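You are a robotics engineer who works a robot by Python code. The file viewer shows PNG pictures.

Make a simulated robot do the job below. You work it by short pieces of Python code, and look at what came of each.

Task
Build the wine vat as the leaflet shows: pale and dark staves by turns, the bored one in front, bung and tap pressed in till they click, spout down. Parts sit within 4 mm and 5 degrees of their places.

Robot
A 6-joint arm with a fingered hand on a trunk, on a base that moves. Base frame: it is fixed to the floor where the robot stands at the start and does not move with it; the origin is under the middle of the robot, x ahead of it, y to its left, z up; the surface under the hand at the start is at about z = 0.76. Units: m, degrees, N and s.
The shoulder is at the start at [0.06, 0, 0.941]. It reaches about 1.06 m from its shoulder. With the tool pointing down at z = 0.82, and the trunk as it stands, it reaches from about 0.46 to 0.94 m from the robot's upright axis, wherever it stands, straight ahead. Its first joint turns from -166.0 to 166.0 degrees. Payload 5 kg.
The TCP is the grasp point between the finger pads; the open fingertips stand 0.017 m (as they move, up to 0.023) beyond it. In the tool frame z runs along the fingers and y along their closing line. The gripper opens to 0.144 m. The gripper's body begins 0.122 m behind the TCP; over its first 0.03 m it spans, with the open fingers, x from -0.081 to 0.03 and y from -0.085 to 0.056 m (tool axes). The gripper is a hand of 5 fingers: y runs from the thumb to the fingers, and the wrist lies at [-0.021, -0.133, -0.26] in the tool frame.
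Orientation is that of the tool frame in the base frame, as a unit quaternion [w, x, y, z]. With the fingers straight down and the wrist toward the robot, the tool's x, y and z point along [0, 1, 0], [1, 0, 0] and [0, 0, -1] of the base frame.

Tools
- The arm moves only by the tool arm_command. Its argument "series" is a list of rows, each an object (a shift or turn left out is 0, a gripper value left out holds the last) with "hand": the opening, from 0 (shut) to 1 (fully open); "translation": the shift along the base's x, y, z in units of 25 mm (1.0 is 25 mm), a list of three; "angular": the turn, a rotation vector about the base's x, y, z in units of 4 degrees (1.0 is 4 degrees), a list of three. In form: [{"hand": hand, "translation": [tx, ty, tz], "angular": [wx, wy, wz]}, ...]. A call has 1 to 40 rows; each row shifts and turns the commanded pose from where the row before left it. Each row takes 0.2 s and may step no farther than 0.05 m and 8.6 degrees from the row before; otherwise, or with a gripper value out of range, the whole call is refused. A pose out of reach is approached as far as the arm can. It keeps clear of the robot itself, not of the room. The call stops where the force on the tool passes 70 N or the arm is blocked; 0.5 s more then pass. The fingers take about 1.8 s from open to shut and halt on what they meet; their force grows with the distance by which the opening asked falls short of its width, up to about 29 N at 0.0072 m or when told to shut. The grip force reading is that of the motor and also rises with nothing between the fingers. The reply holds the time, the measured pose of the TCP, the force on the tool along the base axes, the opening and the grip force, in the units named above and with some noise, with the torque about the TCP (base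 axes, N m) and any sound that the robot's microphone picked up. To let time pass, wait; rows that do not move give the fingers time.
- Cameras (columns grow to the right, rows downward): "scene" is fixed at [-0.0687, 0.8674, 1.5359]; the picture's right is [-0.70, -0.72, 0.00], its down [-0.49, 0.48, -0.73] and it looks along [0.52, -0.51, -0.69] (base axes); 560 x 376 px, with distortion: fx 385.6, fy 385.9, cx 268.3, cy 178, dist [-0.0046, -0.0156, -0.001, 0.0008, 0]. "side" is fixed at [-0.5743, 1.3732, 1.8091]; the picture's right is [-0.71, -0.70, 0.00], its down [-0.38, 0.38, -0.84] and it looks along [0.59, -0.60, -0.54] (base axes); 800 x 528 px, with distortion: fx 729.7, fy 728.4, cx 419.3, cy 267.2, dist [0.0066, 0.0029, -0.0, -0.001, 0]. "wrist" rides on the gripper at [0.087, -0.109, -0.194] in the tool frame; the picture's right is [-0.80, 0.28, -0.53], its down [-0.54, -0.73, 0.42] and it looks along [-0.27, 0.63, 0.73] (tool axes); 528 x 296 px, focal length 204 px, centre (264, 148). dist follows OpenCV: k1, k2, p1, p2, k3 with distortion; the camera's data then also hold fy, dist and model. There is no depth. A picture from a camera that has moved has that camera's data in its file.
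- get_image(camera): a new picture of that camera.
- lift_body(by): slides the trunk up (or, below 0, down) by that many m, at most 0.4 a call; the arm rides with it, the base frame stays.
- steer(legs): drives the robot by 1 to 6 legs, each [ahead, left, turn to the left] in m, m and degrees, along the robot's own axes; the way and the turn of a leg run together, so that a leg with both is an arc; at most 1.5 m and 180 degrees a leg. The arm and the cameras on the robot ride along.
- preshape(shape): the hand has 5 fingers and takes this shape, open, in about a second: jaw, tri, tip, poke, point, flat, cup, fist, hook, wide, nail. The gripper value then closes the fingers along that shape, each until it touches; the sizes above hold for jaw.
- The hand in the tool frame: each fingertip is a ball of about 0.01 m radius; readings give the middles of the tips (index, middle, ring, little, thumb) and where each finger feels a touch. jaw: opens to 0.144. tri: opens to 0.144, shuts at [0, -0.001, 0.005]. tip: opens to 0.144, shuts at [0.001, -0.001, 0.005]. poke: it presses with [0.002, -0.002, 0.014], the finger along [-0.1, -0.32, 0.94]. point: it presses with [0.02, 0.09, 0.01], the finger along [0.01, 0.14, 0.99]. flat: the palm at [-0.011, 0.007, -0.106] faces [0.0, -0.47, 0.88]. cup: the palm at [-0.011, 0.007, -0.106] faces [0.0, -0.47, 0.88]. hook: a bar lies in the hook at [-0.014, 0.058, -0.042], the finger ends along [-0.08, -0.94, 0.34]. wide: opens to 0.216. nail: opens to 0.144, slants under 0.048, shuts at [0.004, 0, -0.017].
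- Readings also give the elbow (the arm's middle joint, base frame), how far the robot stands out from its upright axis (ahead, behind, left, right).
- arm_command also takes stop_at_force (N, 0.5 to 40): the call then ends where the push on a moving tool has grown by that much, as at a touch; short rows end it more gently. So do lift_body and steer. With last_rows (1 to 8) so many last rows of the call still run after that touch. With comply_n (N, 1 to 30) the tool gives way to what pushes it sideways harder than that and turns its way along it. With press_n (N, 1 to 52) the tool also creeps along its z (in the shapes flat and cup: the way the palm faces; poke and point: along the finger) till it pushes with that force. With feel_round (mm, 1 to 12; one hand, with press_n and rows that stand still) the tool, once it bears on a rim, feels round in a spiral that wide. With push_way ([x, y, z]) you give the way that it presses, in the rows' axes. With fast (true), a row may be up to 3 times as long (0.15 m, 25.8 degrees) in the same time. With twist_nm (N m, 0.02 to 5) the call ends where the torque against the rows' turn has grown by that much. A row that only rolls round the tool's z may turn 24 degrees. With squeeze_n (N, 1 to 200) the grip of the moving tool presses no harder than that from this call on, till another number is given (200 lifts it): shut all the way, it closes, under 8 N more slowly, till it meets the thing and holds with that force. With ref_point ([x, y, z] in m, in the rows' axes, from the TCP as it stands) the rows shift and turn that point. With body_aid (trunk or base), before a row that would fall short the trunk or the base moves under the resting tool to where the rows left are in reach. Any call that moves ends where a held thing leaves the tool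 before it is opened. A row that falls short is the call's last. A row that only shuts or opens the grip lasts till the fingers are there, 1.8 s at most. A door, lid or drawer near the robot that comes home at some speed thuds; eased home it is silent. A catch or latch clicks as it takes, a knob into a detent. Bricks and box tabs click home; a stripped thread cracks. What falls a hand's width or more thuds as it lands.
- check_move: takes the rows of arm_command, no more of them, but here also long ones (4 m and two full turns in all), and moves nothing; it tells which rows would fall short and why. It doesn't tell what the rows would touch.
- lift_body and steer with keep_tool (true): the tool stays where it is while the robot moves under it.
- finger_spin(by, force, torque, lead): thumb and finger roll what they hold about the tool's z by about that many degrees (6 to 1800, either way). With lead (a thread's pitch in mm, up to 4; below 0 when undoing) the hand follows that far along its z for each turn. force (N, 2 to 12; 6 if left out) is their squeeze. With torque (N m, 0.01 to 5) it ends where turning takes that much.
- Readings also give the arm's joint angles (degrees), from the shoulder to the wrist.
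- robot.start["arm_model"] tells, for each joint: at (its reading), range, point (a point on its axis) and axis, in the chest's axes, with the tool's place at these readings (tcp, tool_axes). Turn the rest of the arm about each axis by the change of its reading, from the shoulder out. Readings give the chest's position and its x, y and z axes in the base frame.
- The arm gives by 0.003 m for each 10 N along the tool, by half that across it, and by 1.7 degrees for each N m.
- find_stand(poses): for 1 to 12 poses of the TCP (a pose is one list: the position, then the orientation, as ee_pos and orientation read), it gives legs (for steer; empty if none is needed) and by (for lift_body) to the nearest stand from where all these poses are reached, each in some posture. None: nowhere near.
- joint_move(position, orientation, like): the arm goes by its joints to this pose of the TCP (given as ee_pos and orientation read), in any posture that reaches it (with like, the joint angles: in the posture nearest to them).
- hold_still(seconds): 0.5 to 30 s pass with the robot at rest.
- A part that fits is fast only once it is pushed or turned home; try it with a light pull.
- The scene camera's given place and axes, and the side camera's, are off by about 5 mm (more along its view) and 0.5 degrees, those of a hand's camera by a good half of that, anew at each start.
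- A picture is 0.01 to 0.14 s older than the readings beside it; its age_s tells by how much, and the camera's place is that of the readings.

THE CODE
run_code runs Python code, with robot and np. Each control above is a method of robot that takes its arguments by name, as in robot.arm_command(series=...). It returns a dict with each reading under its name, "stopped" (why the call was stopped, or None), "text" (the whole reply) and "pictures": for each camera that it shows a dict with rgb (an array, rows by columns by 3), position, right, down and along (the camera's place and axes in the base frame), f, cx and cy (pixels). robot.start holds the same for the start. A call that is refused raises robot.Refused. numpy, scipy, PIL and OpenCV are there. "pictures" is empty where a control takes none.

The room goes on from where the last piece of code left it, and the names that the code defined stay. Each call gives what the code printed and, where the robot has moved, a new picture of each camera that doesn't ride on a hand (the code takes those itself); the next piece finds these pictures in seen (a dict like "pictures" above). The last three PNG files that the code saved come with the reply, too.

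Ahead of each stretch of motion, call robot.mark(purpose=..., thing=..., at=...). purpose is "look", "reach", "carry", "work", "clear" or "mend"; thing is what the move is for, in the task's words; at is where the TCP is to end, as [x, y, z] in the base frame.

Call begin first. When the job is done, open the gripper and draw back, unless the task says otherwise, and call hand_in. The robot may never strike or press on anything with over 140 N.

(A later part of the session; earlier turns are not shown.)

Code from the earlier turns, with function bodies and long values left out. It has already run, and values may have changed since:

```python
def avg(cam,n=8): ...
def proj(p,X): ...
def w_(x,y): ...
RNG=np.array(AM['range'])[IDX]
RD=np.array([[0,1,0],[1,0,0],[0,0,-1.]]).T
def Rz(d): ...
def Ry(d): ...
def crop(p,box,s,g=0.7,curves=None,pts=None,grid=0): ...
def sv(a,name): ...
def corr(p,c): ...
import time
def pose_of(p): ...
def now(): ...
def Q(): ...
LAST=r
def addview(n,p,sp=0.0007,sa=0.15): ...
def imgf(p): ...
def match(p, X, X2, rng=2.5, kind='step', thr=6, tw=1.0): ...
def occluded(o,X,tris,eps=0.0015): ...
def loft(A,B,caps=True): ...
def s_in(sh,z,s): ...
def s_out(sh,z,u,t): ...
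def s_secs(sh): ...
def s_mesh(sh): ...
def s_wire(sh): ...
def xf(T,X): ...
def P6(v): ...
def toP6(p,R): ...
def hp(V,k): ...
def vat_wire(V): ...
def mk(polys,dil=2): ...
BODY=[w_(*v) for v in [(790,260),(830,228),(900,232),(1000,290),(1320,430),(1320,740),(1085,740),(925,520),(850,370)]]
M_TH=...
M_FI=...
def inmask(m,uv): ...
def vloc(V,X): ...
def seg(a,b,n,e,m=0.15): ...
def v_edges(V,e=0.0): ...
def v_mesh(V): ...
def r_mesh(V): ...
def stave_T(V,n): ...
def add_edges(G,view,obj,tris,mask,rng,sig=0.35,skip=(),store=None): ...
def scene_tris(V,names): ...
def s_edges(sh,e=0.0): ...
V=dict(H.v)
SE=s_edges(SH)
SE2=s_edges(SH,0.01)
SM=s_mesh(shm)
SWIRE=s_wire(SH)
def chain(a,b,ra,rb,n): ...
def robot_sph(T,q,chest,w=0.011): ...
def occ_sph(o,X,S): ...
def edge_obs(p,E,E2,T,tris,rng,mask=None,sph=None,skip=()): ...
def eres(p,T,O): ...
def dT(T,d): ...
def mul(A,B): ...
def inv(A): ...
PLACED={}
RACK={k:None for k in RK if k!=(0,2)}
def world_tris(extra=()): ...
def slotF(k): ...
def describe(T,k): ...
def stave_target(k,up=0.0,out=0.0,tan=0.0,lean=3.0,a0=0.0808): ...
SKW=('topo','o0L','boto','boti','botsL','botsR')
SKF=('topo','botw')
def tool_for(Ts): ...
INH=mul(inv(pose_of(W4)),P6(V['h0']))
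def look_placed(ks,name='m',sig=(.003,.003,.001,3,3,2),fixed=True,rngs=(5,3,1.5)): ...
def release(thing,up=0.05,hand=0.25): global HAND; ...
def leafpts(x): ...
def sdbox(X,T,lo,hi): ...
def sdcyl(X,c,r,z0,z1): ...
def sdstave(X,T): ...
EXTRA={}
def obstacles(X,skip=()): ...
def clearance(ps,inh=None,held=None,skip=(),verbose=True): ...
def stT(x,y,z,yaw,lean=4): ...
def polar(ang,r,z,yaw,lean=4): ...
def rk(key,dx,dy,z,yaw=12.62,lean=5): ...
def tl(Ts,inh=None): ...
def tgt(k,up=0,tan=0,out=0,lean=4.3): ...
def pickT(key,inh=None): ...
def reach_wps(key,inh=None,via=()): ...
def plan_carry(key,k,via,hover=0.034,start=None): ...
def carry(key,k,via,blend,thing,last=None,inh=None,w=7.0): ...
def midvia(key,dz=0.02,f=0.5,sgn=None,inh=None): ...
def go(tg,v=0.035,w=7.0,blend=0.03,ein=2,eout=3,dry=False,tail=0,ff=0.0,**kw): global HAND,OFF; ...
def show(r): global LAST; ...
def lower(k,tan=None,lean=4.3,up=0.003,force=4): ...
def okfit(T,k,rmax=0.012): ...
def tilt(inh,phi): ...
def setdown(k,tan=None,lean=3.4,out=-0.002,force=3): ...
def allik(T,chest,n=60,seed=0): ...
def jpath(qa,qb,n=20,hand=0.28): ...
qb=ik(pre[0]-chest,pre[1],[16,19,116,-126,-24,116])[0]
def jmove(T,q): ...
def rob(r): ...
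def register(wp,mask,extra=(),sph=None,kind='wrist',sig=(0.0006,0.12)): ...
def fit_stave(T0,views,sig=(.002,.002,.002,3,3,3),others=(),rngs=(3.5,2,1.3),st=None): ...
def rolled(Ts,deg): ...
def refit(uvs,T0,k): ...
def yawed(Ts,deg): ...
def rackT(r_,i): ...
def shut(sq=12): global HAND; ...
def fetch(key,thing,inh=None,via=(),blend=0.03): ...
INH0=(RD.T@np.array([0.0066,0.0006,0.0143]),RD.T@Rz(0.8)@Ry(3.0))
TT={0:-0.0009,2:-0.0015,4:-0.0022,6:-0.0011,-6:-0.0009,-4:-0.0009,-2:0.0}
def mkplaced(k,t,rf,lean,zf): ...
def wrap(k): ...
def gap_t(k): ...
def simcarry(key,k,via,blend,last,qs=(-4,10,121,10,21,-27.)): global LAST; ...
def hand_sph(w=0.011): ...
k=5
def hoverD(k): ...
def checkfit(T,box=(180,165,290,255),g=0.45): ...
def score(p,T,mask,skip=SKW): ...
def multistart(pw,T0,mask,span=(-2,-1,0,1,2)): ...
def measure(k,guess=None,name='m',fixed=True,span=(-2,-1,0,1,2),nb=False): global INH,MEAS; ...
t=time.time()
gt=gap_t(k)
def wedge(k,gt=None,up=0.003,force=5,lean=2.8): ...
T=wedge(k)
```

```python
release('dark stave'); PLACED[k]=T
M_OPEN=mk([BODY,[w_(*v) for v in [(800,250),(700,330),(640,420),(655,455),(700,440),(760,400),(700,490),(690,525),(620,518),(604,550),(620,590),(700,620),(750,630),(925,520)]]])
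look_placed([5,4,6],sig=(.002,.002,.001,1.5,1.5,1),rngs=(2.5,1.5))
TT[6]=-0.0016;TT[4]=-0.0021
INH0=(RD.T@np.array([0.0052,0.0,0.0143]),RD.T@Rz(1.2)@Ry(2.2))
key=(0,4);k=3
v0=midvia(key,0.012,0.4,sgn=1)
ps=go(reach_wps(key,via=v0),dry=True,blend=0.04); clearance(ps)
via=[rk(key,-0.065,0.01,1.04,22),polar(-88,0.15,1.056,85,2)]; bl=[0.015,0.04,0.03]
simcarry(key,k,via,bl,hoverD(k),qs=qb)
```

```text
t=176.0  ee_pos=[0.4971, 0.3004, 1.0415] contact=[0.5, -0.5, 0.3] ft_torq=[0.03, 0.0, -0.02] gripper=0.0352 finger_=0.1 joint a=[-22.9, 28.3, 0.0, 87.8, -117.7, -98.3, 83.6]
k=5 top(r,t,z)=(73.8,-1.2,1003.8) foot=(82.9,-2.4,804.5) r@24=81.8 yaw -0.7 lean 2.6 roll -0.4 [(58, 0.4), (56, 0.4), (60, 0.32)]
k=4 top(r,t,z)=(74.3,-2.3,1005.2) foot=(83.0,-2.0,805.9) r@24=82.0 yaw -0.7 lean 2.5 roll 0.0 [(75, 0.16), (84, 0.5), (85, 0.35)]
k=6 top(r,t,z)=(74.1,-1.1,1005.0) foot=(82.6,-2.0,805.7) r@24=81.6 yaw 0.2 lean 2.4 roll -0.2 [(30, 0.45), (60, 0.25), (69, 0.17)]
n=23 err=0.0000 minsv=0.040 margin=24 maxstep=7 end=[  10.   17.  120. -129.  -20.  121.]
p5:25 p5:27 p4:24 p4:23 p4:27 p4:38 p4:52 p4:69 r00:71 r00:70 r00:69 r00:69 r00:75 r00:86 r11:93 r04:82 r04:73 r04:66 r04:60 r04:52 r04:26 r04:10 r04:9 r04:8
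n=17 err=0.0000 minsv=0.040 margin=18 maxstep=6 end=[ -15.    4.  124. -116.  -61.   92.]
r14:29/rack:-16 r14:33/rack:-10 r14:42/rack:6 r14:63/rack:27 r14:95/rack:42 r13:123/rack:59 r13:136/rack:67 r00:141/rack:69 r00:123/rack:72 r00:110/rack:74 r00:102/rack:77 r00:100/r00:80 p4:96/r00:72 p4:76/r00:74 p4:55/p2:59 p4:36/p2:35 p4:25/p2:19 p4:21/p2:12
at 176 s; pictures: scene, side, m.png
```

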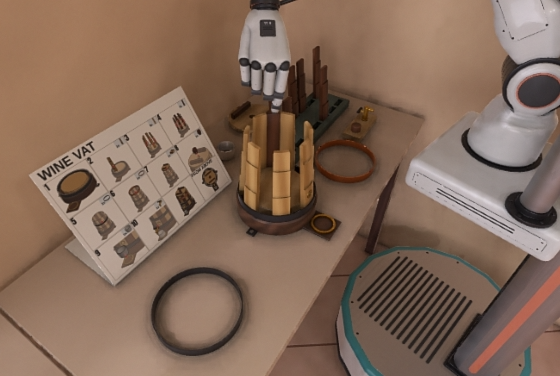

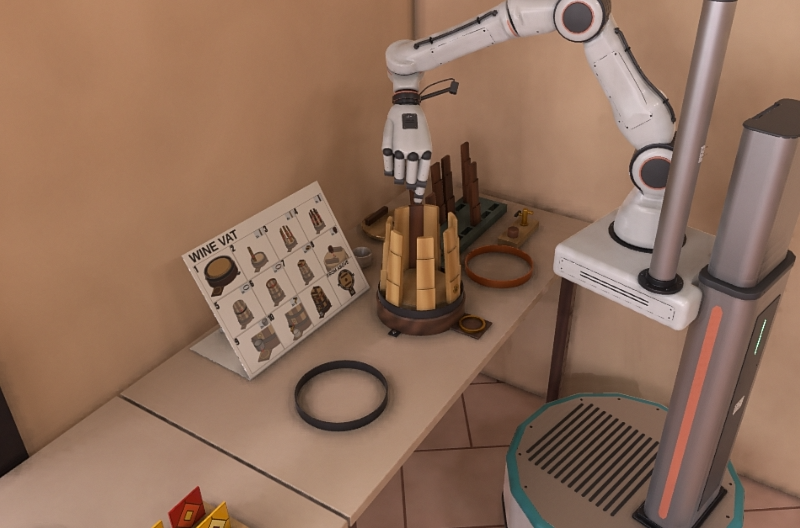

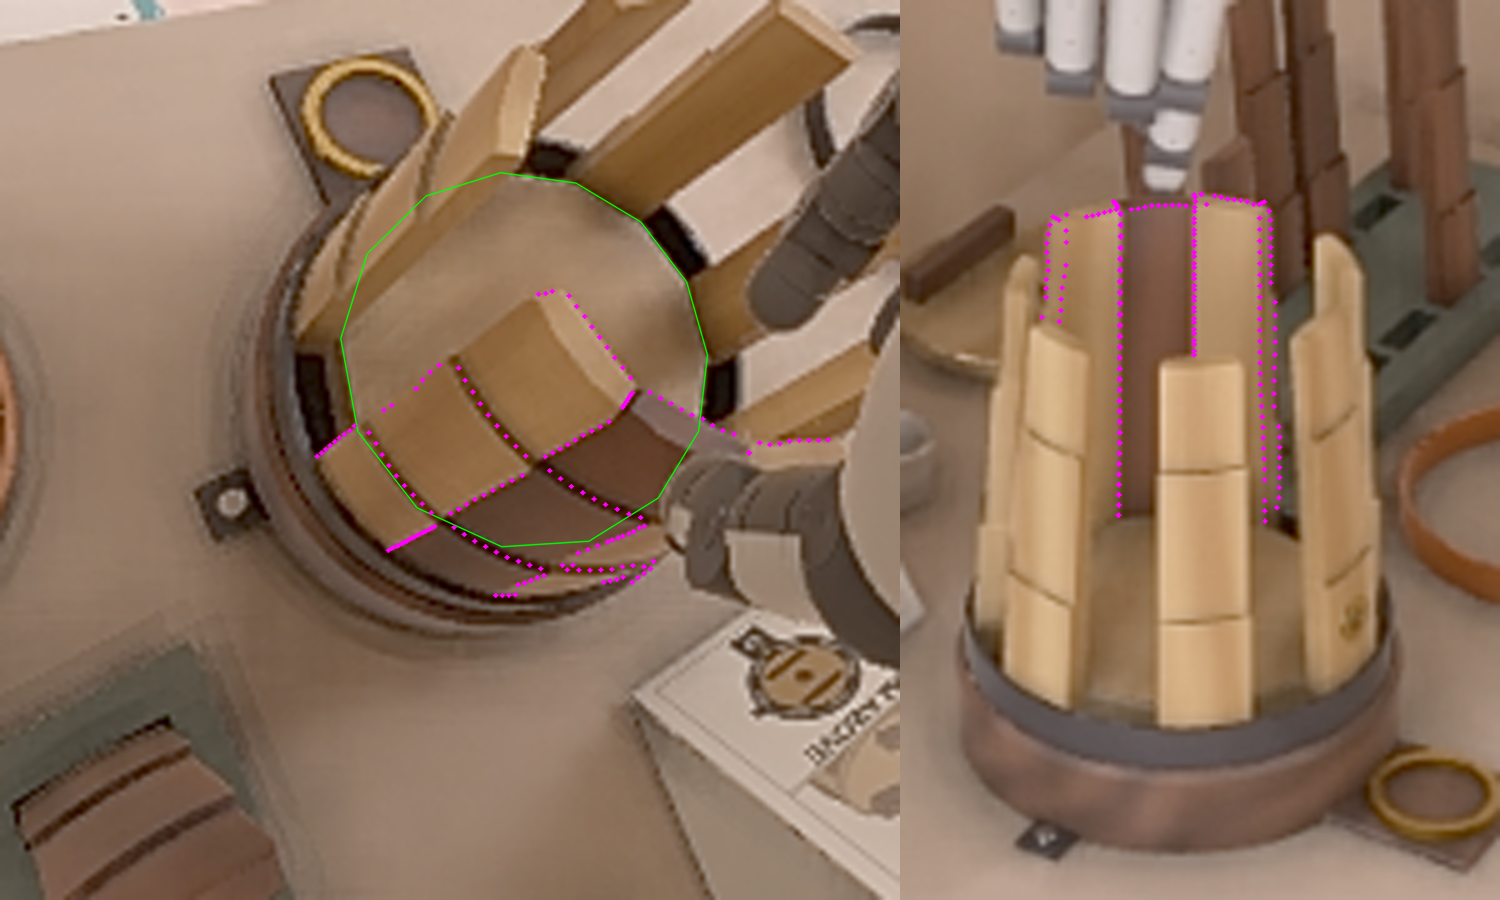

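```python
fetch(key,'dark stave',via=v0,blend=0.04)
T=carry(key,k,via,bl,'dark stave',last=hoverD(k))
```

```text
t=181.6  ee_pos=[0.612, -0.031, 0.9523] contact=[0.9, 0.1, 0.4] ft_torq=[0.0, 0.0, 0.0] gripper=0.0363 finger_=0.0 joint a=[10.2, 15.9, 0.0, 120.0, -129.3, -20.8, 121.8]
   off target mm [-3.1  4.2  1.8] deg [0.26 0.23 0.36]
t=183.5  ee_pos=[0.6122, -0.031, 0.9522] contact=[0.3, 0.1, -0.3] ft_torq=[-0.01, -0.04, -0.02] gripper=0.0048 finger_=11.9 joint a=[10.2, 15.9, 0.0, 120.0, -129.1, -20.8, 121.7]
   mean force: [0.05, -0.13, 0.15] | touch: [[0.0018, 0.0017, 0.0055], -, -, -, [-0.0001, -0.0091, 0.0042]]
t=188.1  ee_pos=[0.4438, 0.2399, 1.0284] contact=[0.3, 0.0, -0.9] ft_torq=[0.02, 0.0, 0.03] gripper=0.0037 finger_=12.8 joint a=[-14.2, 4.3, 0.0, 123.5, -115.6, -61.0, 91.1]
   touch: [[0.0024, 0.0018, 0.0054], -, -, -, [0.0009, -0.0092, 0.0041]]
   off target mm [ 2.8 -2.5 -5.4] deg [ 0.05 -0.03  0.13]
k=3 top(r,t,z)=(106.3,-8.0,1040.4) foot=(114.3,-6.1,841.1) r@24=113.3 yaw 4.3 lean 2.3 roll 0.7 [(86, 0.27), (48, 0.23), (64, 0.4)] corr [ 0.5  0.3 -0.1] [-0.07 -0.03 -0.01] score 80 49
   in hand [ 3.1 -3.  13.5  5.4  2.6  0.7]
at 188 s; pictures: scene, side, m.png
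```

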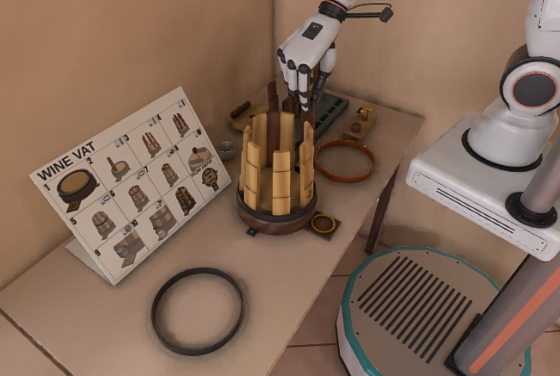

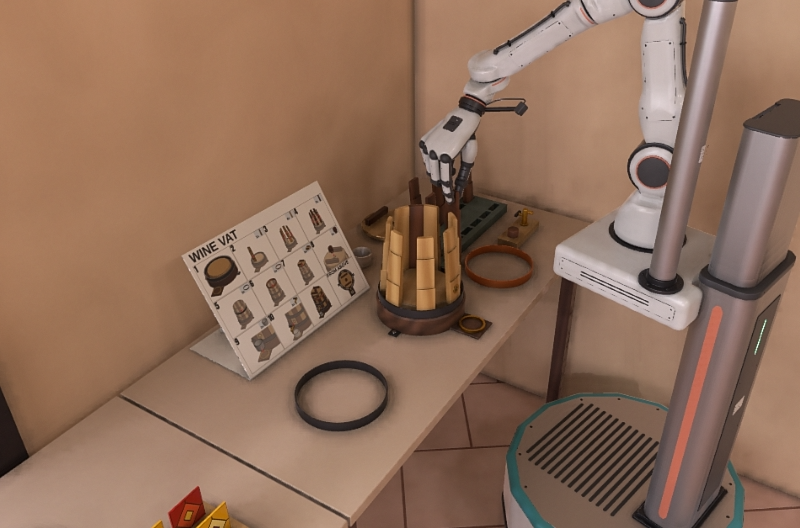

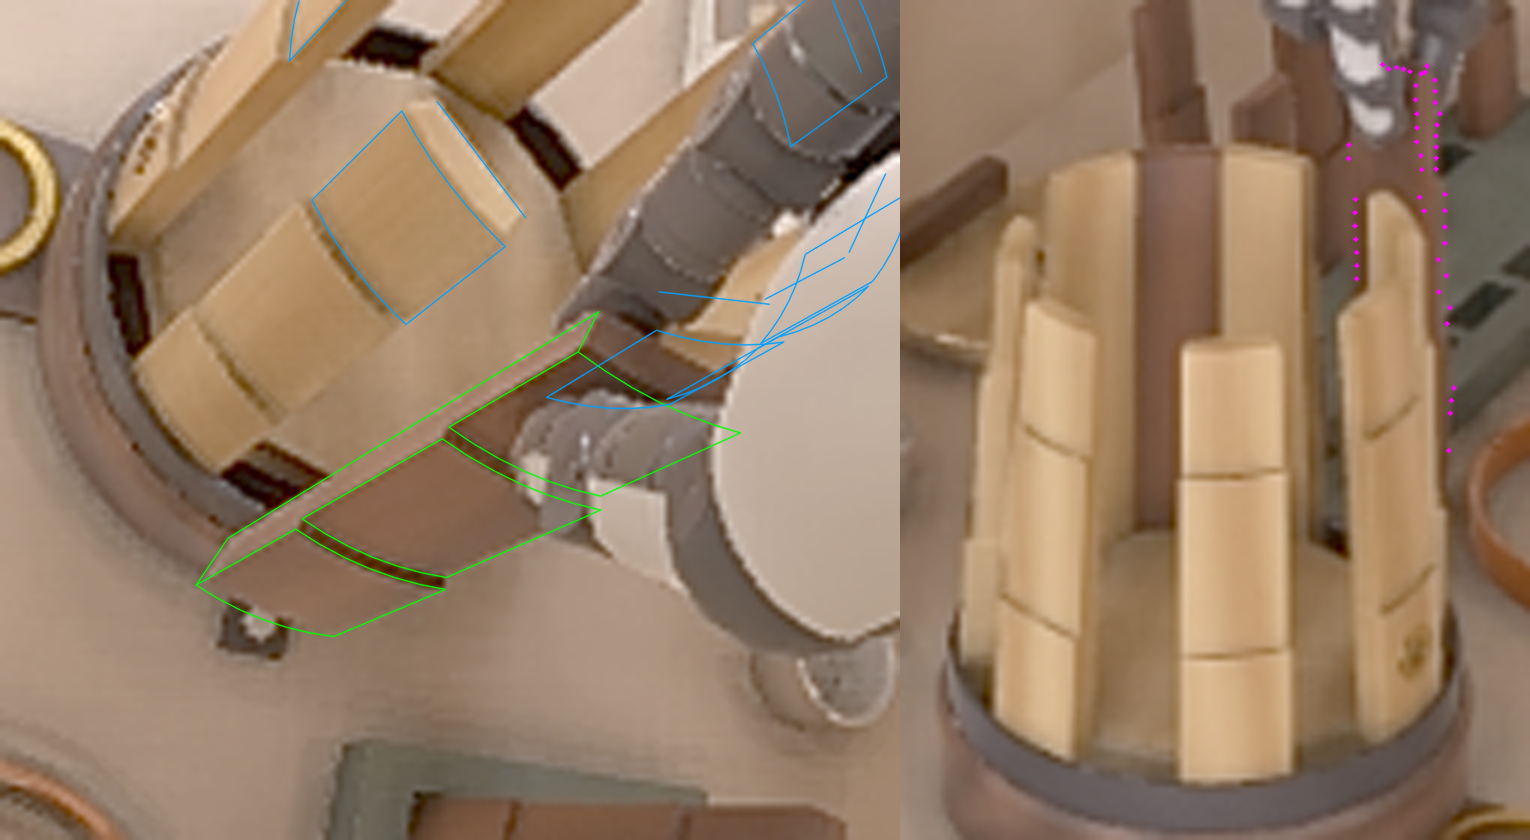

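```python
def approach(k,gt=None):
    gt=gap_t(k) if gt is None else gt
    go([tool_for(tgt(k,0.037,gt,0.017,1.5)),tool_for(tgt(k,0.031,gt,0.007,1.8))],v=0.007,w=1.5,ein=1,eout=1,blend=0.004,stop_at_force=3,ff=0.5)
    return measure(k,span=(-1,0,1),nb=True,name='m0')
def local(T,k):
    p,R=mul(inv(slotF(k)),T); f=p+R@[0,0,-0.1995]; return np.array([-f[0],f[1],f[2]]),np.array([-p[0],p[1],p[2]])
def put_dark(k):
    T=approach(k); f,tp=local(T,k)
    if LAST['stopped'] or abs(f[1]-gap_t(k))>0.003 or f[2]<0.830: print('check!'); return T
    return wedge(k,up=-0.003,force=4,lean=2.7)
T=put_dark(k)
```

```text
t=189.8  ee_pos=[0.4368, 0.2627, 1.0221] contact=[0.0, 0.6, -1.0] ft_torq=[0.03, -0.01, 0.02] gripper=0.0042 finger_=11.5 joint a=[-17.8, 2.9, 0.0, 126.4, -114.7, -53.4, 91.6]
   touch: [[0.0016, 0.0019, 0.006], -, -, -, [0.0012, -0.0088, 0.004]]
   off target mm [-0.6 -1.4  1.8] deg [-0.1  -0.42  0.09]
k=3 top(r,t,z)=(84.2,-2.5,1034.7) foot=(94.4,-2.3,835.5) r@24=93.2 yaw -1.9 lean 2.9 roll -0.0 [(89, 0.35), (38, 0.21), (42, 0.3)] corr [0.8 0.6 0. ] [ 0.   -0.03 -0.05] score 79 78
   in hand [ 4.  -3.7 12.4  3.5  3.6  1.1]
   nb k=2 top(r,t,z)=(72.6,-1.2,1003.4) foot=(82.3,-1.2,804.2) r@24=81.2 yaw -0.8 lean 2.8 roll -0.0 [(74, 0.22), (50, 0.41), (55, 0.4)]
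   nb k=4 top(r,t,z)=(73.5,-2.2,1004.7) foot=(82.5,-1.2,805.4) r@24=81.4 yaw -0.4 lean 2.6 roll 0.3 [(10, 0.27), (72, 0.22), (78, 0.21)]
t=192.3 STOP:stopped in row 9: the force on the tool changed by as much as was aske ee_pos=[0.436, 0.2696, 0.992] contact=[-0.2, 0.0, 0.1] ft_torq=[0.01, 0.0, 0.0] gripper=0.0048 finger_=12.4 joint a=[-18.5, 7.2, 0.0, 126.6, -111.5, -51.3, 85.0]
   touch: [[0.0031, 0.0021, 0.0055], -, -, -, [0.0014, -0.0093, 0.0033]]
   off target mm [ 1.7 -1.9  4.4] deg [ 0.2   0.21 -0.12]
k=3 top(r,t,z)=(74.1,-0.7,1003.0) foot=(81.7,-2.5,803.7) r@24=80.8 yaw -1.7 lean 2.2 roll -0.6 [(55, 0.37), (38, 0.4), (39, 0.45)] corr [ 0.2  0.  -0.2] [-0.05  0.07 -0.02] score 79 79
   in hand [ 4.8 -2.  11.   1.8  3.3  0.2]
   nb k=2 top(r,t,z)=(72.6,-1.5,1003.5) foot=(82.5,-1.0,804.3) r@24=81.3 yaw -1.1 lean 2.8 roll 0.1 [(69, 0.2), (53, 0.42), (53, 0.36)]
   nb k=4 top(r,t,z)=(73.6,-2.6,1004.5) foot=(82.2,-0.7,805.2) r@24=81.2 yaw -0.1 lean 2.5 roll 0.5 [(20, 0.34), (44, 0.2), (47, 0.17)]
at 192 s; pictures: scene, side, m0.png, m.png
```

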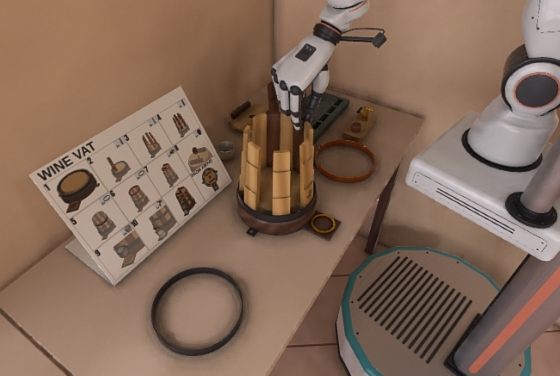

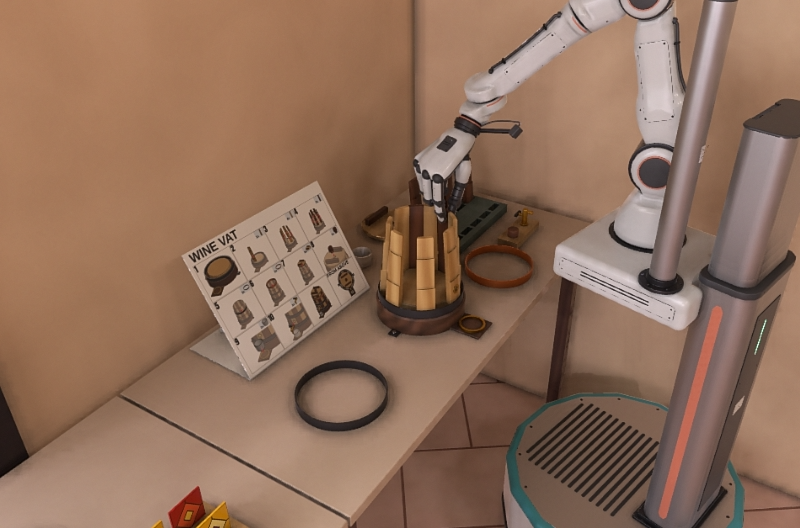

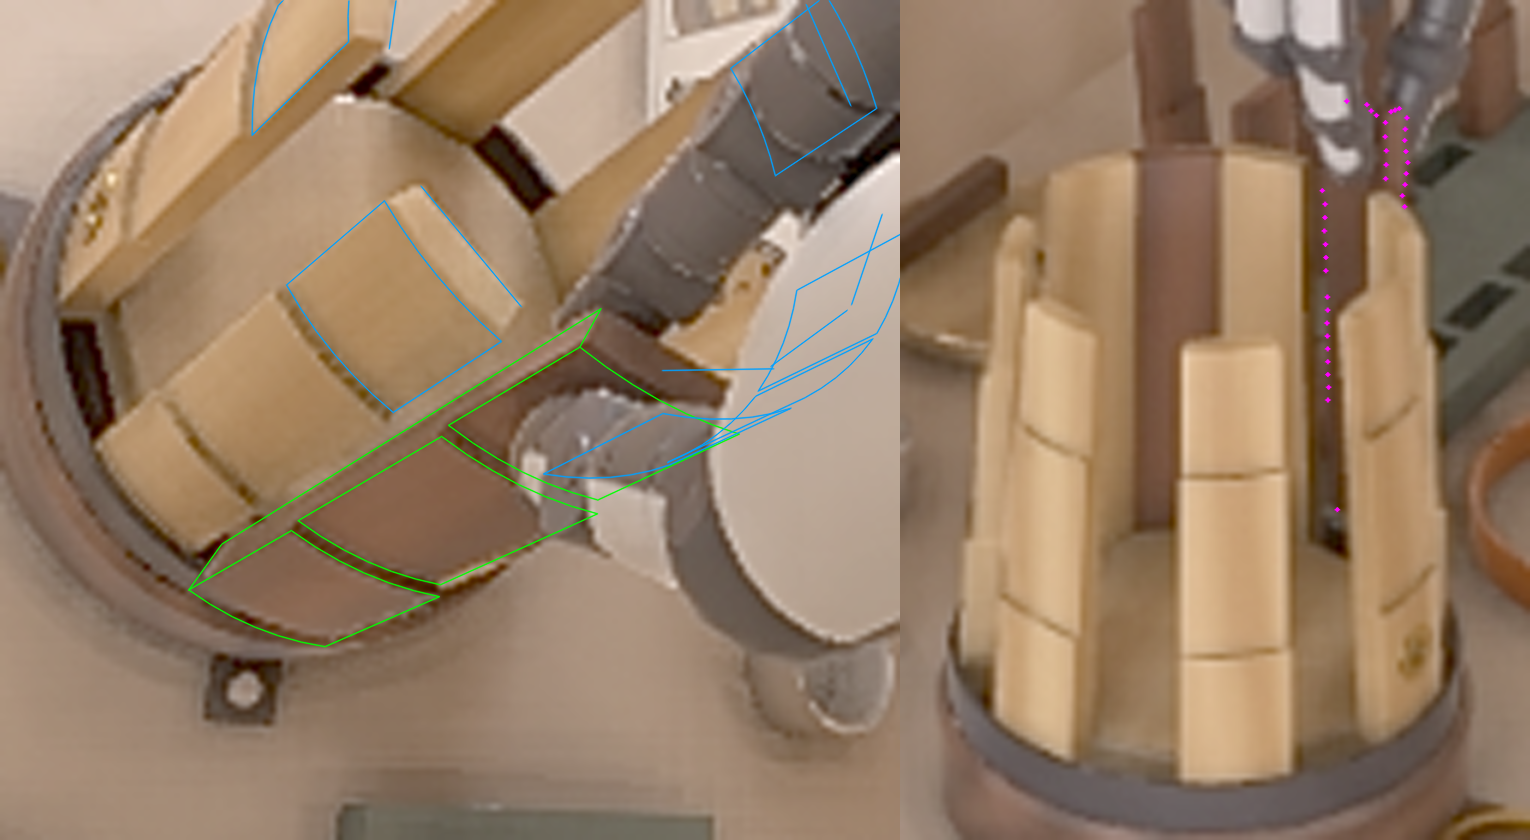

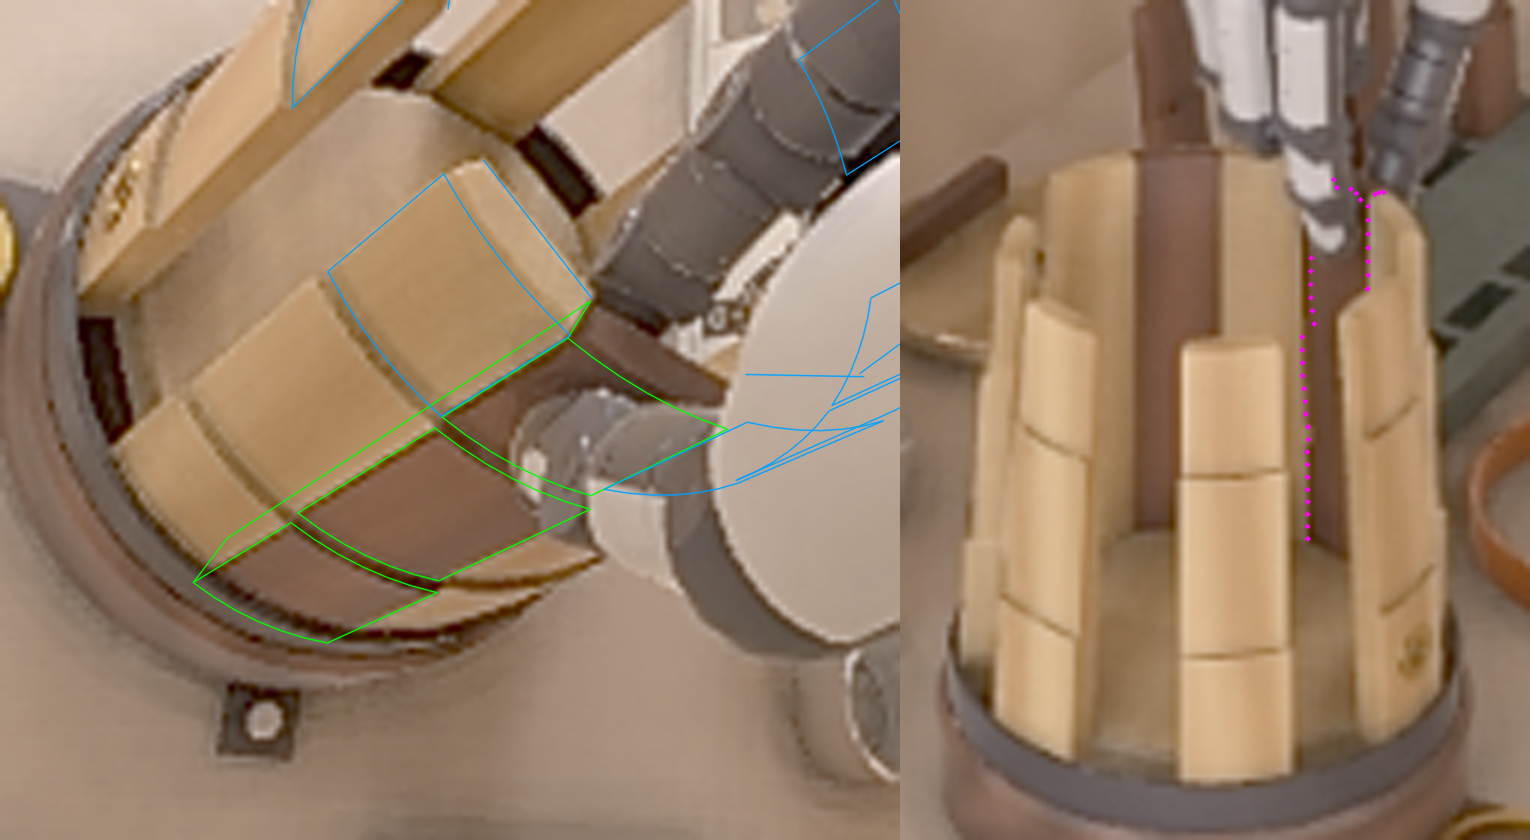

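```python
release('dark stave'); PLACED[3]=T
import inspect
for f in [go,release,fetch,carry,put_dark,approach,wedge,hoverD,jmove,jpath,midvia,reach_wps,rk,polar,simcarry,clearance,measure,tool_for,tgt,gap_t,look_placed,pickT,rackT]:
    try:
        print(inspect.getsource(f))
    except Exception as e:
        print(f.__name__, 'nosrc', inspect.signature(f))
```

```text
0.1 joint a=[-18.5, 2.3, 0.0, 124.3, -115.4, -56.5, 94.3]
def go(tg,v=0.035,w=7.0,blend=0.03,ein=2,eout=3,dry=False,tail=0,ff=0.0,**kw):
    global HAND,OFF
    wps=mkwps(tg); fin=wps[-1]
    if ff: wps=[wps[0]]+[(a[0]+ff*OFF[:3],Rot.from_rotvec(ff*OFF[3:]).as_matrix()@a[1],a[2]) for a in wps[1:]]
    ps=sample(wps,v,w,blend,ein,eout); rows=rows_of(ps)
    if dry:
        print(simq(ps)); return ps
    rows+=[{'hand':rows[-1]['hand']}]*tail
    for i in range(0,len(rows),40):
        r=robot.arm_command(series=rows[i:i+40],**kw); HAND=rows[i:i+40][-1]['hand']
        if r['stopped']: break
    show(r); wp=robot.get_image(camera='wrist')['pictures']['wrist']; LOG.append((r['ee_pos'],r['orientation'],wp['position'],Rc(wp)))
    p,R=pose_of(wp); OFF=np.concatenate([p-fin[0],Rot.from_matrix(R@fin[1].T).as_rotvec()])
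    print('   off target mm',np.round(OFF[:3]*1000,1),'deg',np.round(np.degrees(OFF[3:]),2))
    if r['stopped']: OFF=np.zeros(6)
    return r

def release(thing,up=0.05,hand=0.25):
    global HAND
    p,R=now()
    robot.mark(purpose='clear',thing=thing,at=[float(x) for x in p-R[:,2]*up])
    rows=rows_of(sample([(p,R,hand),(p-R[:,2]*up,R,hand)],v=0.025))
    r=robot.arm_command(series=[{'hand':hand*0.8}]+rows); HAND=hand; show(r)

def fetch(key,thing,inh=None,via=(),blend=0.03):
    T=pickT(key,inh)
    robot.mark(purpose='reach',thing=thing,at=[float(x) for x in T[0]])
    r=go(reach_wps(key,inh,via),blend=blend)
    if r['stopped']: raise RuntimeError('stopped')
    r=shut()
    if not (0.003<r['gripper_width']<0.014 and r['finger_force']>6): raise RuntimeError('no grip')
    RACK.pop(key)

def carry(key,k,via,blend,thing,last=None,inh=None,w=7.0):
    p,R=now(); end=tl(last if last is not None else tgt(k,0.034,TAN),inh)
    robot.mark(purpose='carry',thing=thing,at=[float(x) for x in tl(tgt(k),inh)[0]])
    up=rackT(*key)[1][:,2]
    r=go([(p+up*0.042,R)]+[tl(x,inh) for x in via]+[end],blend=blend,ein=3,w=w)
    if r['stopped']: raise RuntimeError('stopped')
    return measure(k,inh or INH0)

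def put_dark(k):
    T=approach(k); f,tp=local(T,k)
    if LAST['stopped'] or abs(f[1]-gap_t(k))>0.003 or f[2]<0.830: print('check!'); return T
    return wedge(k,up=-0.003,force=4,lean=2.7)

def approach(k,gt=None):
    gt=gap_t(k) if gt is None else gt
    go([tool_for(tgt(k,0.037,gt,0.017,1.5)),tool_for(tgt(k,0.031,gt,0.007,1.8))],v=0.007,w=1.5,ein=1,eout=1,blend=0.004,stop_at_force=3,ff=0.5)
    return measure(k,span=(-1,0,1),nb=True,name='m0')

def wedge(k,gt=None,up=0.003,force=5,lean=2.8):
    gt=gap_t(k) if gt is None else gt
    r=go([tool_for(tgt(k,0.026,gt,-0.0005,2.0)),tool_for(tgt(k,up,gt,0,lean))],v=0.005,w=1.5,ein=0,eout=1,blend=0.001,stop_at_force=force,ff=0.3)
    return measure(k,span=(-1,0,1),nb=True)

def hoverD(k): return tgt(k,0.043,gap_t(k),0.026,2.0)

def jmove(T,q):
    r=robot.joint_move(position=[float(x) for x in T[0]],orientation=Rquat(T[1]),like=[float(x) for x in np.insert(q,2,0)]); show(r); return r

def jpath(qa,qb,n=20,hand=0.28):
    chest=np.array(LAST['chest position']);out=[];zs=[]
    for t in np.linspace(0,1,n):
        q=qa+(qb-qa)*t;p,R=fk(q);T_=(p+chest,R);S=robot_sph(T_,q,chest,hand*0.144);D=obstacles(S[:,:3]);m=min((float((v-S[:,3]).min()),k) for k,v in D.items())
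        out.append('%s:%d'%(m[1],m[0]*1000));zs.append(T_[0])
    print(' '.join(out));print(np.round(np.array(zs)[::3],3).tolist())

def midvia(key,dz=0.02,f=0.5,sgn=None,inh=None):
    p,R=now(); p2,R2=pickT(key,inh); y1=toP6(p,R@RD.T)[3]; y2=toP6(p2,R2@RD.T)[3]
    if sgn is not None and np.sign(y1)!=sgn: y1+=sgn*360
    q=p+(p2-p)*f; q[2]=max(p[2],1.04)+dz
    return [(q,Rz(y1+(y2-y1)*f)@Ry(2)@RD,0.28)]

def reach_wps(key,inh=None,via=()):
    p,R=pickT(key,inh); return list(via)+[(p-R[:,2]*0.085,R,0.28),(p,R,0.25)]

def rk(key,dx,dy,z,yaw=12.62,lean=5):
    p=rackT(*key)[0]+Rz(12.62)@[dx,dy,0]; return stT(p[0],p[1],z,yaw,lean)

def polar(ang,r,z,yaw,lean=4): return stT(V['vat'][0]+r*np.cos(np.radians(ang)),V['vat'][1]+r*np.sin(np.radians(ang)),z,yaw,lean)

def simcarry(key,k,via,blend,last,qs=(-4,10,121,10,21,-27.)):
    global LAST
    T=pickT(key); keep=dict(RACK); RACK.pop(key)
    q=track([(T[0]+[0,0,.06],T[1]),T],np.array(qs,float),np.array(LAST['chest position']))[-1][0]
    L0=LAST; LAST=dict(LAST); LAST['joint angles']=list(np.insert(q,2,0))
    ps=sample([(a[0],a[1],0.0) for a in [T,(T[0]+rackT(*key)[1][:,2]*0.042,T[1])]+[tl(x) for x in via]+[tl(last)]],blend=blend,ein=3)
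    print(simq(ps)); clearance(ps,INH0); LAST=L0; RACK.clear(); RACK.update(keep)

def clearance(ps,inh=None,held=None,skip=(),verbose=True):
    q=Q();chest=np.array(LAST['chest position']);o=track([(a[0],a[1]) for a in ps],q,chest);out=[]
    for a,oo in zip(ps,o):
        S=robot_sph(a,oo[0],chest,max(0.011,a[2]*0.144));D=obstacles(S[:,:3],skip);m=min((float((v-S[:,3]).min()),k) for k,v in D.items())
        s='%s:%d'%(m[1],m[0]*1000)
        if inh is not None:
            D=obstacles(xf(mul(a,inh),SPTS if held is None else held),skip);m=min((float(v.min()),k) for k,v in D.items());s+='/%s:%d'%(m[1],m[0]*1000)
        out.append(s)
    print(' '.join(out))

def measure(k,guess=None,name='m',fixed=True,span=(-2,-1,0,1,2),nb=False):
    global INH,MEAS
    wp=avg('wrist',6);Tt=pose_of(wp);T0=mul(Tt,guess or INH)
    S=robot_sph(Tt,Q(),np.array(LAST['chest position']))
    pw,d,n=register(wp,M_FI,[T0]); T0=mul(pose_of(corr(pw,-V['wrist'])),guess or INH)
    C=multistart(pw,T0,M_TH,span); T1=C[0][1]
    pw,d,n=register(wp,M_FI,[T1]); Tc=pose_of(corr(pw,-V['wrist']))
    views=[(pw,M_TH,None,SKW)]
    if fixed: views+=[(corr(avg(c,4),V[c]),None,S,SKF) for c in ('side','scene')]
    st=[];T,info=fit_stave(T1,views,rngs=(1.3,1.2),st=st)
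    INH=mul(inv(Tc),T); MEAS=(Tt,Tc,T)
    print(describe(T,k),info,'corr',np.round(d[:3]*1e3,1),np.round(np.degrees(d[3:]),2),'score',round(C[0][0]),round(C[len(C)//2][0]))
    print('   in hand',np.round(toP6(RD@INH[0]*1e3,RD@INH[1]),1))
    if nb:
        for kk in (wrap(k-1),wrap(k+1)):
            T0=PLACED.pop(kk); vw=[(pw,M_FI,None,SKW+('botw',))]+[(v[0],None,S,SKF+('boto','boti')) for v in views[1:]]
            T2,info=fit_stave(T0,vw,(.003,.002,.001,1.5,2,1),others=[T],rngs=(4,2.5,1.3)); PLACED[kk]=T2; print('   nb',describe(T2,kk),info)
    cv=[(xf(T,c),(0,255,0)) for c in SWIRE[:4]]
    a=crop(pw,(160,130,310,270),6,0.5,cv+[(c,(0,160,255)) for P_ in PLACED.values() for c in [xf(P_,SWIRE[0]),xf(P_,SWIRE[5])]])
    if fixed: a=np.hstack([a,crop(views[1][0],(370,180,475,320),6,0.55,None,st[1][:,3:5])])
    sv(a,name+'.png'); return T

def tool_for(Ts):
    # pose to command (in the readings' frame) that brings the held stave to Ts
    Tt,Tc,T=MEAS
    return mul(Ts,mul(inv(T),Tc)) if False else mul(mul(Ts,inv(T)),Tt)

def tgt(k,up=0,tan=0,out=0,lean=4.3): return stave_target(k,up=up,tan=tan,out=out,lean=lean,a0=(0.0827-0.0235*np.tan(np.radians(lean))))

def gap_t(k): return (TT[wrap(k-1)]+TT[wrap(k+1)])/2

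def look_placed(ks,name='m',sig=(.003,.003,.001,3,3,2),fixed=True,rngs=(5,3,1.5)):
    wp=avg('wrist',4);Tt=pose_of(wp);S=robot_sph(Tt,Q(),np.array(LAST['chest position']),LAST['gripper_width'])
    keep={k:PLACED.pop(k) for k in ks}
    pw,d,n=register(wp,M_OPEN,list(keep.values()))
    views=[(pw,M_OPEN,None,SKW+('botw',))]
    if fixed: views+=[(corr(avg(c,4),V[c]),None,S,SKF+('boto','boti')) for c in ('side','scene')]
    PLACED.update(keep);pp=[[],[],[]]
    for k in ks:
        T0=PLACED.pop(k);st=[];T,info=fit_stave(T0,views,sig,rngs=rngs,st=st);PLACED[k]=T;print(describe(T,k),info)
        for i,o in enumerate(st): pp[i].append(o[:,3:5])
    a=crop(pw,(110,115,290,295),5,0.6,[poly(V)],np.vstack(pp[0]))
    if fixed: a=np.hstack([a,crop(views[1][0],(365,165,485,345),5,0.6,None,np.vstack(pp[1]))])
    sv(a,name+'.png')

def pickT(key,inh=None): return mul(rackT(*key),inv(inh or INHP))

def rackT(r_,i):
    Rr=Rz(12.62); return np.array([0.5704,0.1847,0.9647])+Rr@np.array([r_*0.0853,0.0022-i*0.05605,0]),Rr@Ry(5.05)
at 195 s; pictures: scene, side
```

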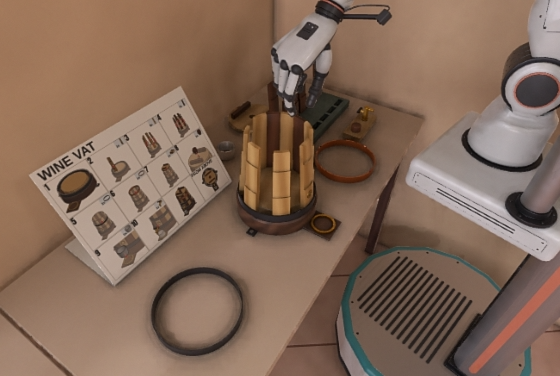

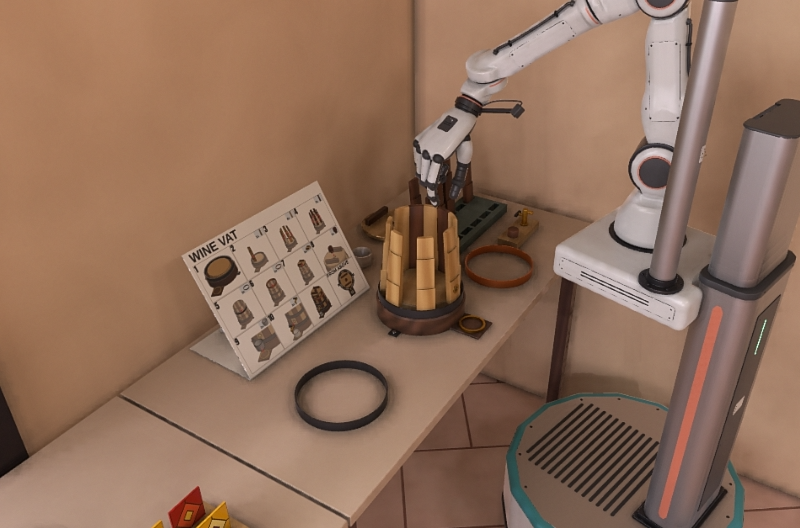

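```python
look_placed([3,2,4],sig=(.002,.002,.001,1.5,1.5,1),rngs=(2.5,1.5))
for kk in sorted(PLACED): print(describe(PLACED[kk],kk))
print(RACK.keys(), Q(), LAST['chest position'], now())
print(EXTRA)
```

```text
k=3 top(r,t,z)=(73.4,-1.1,1003.2) foot=(82.2,-1.8,803.9) r@24=81.1 yaw -1.1 lean 2.5 roll -0.3 [(67, 0.31), (49, 0.56), (51, 0.5)]
k=2 top(r,t,z)=(72.4,-1.5,1003.5) foot=(82.6,-1.1,804.3) r@24=81.4 yaw -1.0 lean 2.9 roll 0.1 [(78, 0.18), (50, 0.44), (54, 0.45)]
k=4 top(r,t,z)=(73.3,-2.3,1004.6) foot=(82.7,-0.9,805.4) r@24=81.6 yaw 0.1 lean 2.7 roll 0.4 [(36, 0.27), (56, 0.19), (58, 0.22)]
k=-6 top(r,t,z)=(67.7,-0.9,1003.8) foot=(82.8,-0.9,804.9) r@24=81.0 yaw 0.0 lean 4.4 roll 0.0
k=-4 top(r,t,z)=(68.2,-0.9,1003.3) foot=(82.8,-0.9,804.3) r@24=81.1 yaw -0.0 lean 4.2 roll 0.0
k=-2 top(r,t,z)=(67.6,0.0,1002.8) foot=(82.9,-0.0,803.9) r@24=81.1 yaw 0.0 lean 4.4 roll -0.0
k=0 top(r,t,z)=(67.4,-0.9,1002.8) foot=(82.7,-0.9,803.9) r@24=80.9 yaw -0.0 lean 4.4 roll -0.0
k=2 top(r,t,z)=(72.4,-1.5,1003.5) foot=(82.6,-1.1,804.3) r@24=81.4 yaw -1.0 lean 2.9 roll 0.1
k=3 top(r,t,z)=(73.4,-1.1,1003.2) foot=(82.2,-1.8,803.9) r@24=81.1 yaw -1.1 lean 2.5 roll -0.3
k=4 top(r,t,z)=(73.3,-2.3,1004.6) foot=(82.7,-0.9,805.4) r@24=81.6 yaw 0.1 lean 2.7 roll 0.4
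k=5 top(r,t,z)=(73.8,-1.2,1003.8) foot=(82.9,-2.4,804.5) r@24=81.8 yaw -0.7 lean 2.6 roll -0.4
k=6 top(r,t,z)=(74.1,-1.1,1005.0) foot=(82.6,-2.0,805.7) r@24=81.6 yaw 0.2 lean 2.4 roll -0.2
dict_keys([(0, 0), (1, 1), (1, 3), (1, 4), (1, 6)]) [ -18.5    2.3  124.3 -115.4  -56.5   94.3] [0.0012, 0.0017, 1.1597] (array([0.4368, 0.2684, 1.0406]), array([[-0.9981,  0.06  ,  0.0166],
       [ 0.0603,  0.998 ,  0.0183],
       [-0.0155,  0.0193, -0.9997]]))
{'wall': <function <lambda> at 0x7f0197b45bc0>, 'wallR': <function <lambda> at 0x7f0197b460c0>}
at 195 s; pictures: m.png
```

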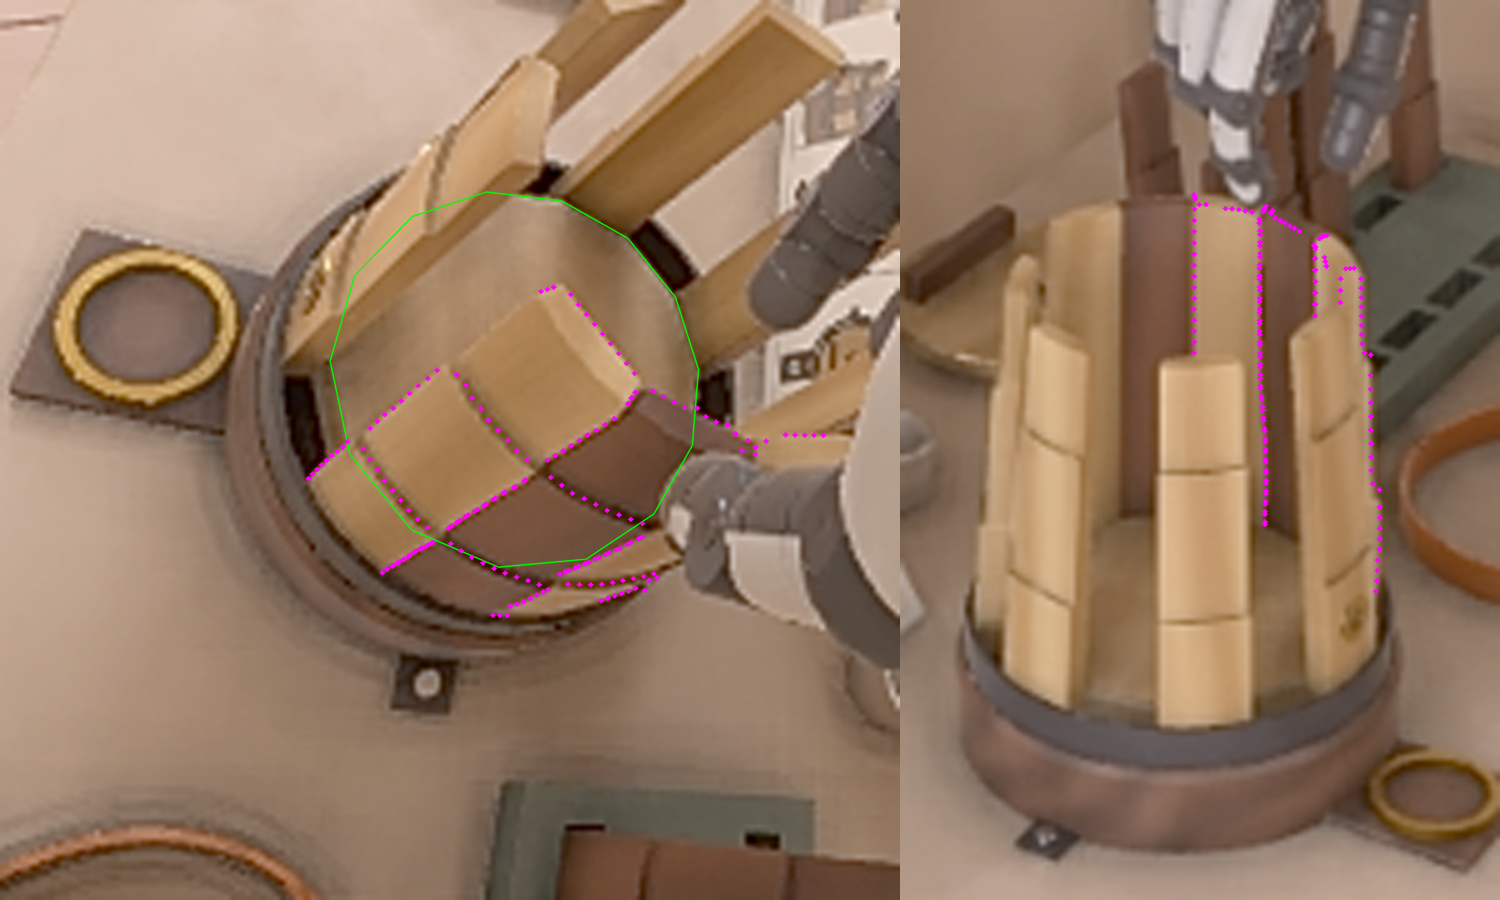

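```python
chest=np.array(LAST['chest position'])
for key in RACK:
    print(key,[np.round(s).tolist() for s in allik(pickT(key),chest,25)])
for kk in (7,-5,-3,-1,1):
    print(kk,[np.round(s).tolist() for s in allik(tl(tgt(kk,0,0,0,2.7)),chest,25)])
    print('  hov',[np.round(s).tolist() for s in allik(tl(hoverD(kk)),chest,25)])
print(RNG)
```

```text
(0, 0) [[-19.0, 12.0, 126.0, -25.0, 11.0, 25.0], [-19.0, 12.0, 126.0, 160.0, -11.0, -149.0]]
(1, 1) [[-12.0, 23.0, 110.0, -2.0, 15.0, -7.0], [-12.0, 23.0, 110.0, -174.0, -15.0, -179.0]]
(1, 3) [[1.0, 25.0, 107.0, 22.0, 19.0, -42.0], [1.0, 25.0, 107.0, -149.0, -19.0, 148.0]]
(1, 4) [[7.0, 27.0, 104.0, 27.0, 23.0, -53.0], [7.0, 27.0, 104.0, -142.0, -23.0, 139.0]]
(1, 6) [[17.0, 33.0, 94.0, 28.0, 32.0, -67.0], [17.0, 33.0, 94.0, -136.0, -32.0, 130.0]]
7 [[-35.0, 53.0, 55.0, -35.0, 134.0, 154.0], [-35.0, 53.0, 55.0, -116.0, -134.0, 73.0]]
  hov [[-35.0, 60.0, 36.0, -56.0, 161.0, 134.0], [-35.0, 60.0, 36.0, -93.0, -161.0, 97.0]]
-5 [[-50.0, 53.0, 56.0, -59.0, 137.0, 116.0], [-50.0, 53.0, 56.0, -136.0, -137.0, 39.0]]
  hov [[-51.0, 60.0, 38.0, -87.0, 168.0, 88.0], [-51.0, 60.0, 38.0, -110.0, -168.0, 65.0]]
-3 [[-63.0, 33.0, 90.0, -59.0, 100.0, 107.0], [-63.0, 33.0, 90.0, -177.0, -100.0, -11.0]]
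  hov [[-65.0, 33.0, 83.0, -63.0, 110.0, 101.0], [-65.0, 33.0, 83.0, -172.0, -110.0, -7.0]]
-1 [[-66.0, 8.0, 126.0, -65.0, 59.0, 97.0], [-66.0, 8.0, 126.0, 147.0, -59.0, -51.0]]
  hov [[-70.0, 3.0, 125.0, -64.0, 68.0, 93.0], [-70.0, 3.0, 125.0, 153.0, -68.0, -50.0]]
1 [[-42.0, -9.0, 144.0, -20.0, 10.0, 18.0], [-42.0, -9.0, 144.0, 165.0, -10.0, -157.0]]
  hov [[-42.0, -20.0, 147.0, -14.0, 19.0, 8.0], [-42.0, -20.0, 147.0, 175.0, -19.0, -163.0]]
[[-164.  164.]
 [ -84.  118.]
 [   2.  147.]
 [-164.  164.]
 [-164.  164.]
 [-172.  172.]]
at 195 s; pictures: none, as the robot has not moved
```

```python
k=7
for key,qs in (((0,0),(-19,12,126,-25,11,25)),((1,1),(-12,23,110,-2,15,-7))):
    if key[0]==0: via=[polar(-25,0.14,1.05,-50,3),polar(-5,0.135,1.048,-130,2)]
    else: via=[rk(key,-0.04,0.0,1.02,0),rk(key,-0.04,0.09,1.04,-40),polar(-5,0.135,1.048,-130,2)]
    simcarry(key,k,via,0.03,hoverD(k),qs=qs)
for key,qs in (((1,3),(1,25,107,-149,-19,148)),((1,6),(17,33,94,-136,-32,130))):
    via=[rk(key,-0.055,0.0,1.025,30),rk((0,1),0.0,0.0,1.04,90),polar(-35,0.135,1.048,140,2),polar(-5,0.13,1.048,175,2)]
    simcarry(key,k,via,0.03,hoverD(k),qs=qs)
```

```text
n=30 err=0.0057 minsv=0.000 margin=-35 maxstep=16 end=[-35.  60.  36. -93. 199.  97.]
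r11:46/rack:-16 r11:49/rack:-9 r11:57/rack:7 r11:66/rack:22 p4:73/rack:30 p4:63/rack:36 p4:54/vat:38 p4:48/vat:33 p5:43/vat:30 p5:39/vat:26 p5:35/p5:21 p6:33/p5:16 p6:33/p5:10 p6:34/p5:6 p6:35/p6:6 p6:36/p6:7 p6:38/p6:8 p6:39/p6:9 p6:41/p6:11 p6:42/p6:13 p6:44/p6:16 p6:41/p6:17 p6:38/p6:16 p6:35/p6:18 p6:30/p6:20 p6:25/p6:23 p6:20/p6:22 p6:17/p6:21 p6:17/p6:15 p6:19/p6:12 p6:20/p6:11
n=30 err=0.0057 minsv=0.000 margin=-35 maxstep=21 end=[-35.  60.  36. -93. 199.  97.]
r00:45/rack:-17 r00:51/rack:-9 r00:59/rack:7 r00:58/rack:26 r00:47/rack:33 r00:40/r00:30 r00:38/r00:25 r00:41/r00:17 r00:45/r00:17 r00:50/r00:16 r00:56/r00:21 r00:63/r00:30 r00:67/r00:37 r00:70/r00:45 p6:67/p5:43 p6:65/p5:36 p6:63/p5:33 p6:61/p6:32 p6:59/p6:30 p6:57/p6:29 p6:56/p6:28 p6:50/p6:27 p6:45/p6:23 p6:39/p6:21 p6:32/p6:21 p6:26/p6:23 p6:20/p6:22 p6:17/p6:21 p6:17/p6:15 p6:19/p6:12 p6:20/p6:11
n=30 err=0.0000 minsv=0.017 margin=3 maxstep=14 end=[ -35.   60.   36.  -93. -161.   97.]
r14:25/rack:-17 r14:25/rack:-9 r14:26/rack:7 r14:36/r14:13 r14:45/r14:23 r14:59/r14:35 r14:72/rack:43 r11:75/rack:45 r11:70/rack:47 r11:68/rack:49 r11:67/rack:50 r11:70/rack:52 r00:62/r11:45 r00:54/r11:41 r00:49/r00:30 r00:47/r00:13 r00:47/r00:0 r00:48/r00:-4 r00:49/r00:-6 r00:52/r00:0 p5:47/r00:18 p5:39/r00:34 p5:32/p5:37 p6:30/p5:34 p6:30/p5:34 p6:29/p6:34 p6:26/p6:30 p6:20/p6:22 p6:17/p6:17 p6:18/p6:11 p6:20/p6:11
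n=30 err=0.0000 minsv=0.017 margin=3 maxstep=9 end=[ -35.   60.   36.  -93. -161.   97.]
wallR:34/rack:-16 wallR:34/rack:-9 wallR:34/rack:7 wallR:29/rack:26 wallR:15/rack:35 wallR:13/rack:41 wallR:28/rack:43 wallR:48/rack:45 r14:57/r14:39 r13:61/r14:38 r13:65/r13:39 r13:73/r13:40 r11:77/r13:44 r00:61/r11:45 r00:50/r00:33 r00:47/r00:13 r00:47/r00:0 r00:48/r00:-4 r00:49/r00:-6 r00:52/r00:0 p5:47/r00:18 p5:39/r00:34 p5:32/p5:37 p6:30/p5:34 p6:30/p5:34 p6:29/p6:34 p6:26/p6:30 p6:20/p6:22 p6:17/p6:17 p6:18/p6:11 p6:20/p6:11
at 195 s; pictures: none, as the robot has not moved
```

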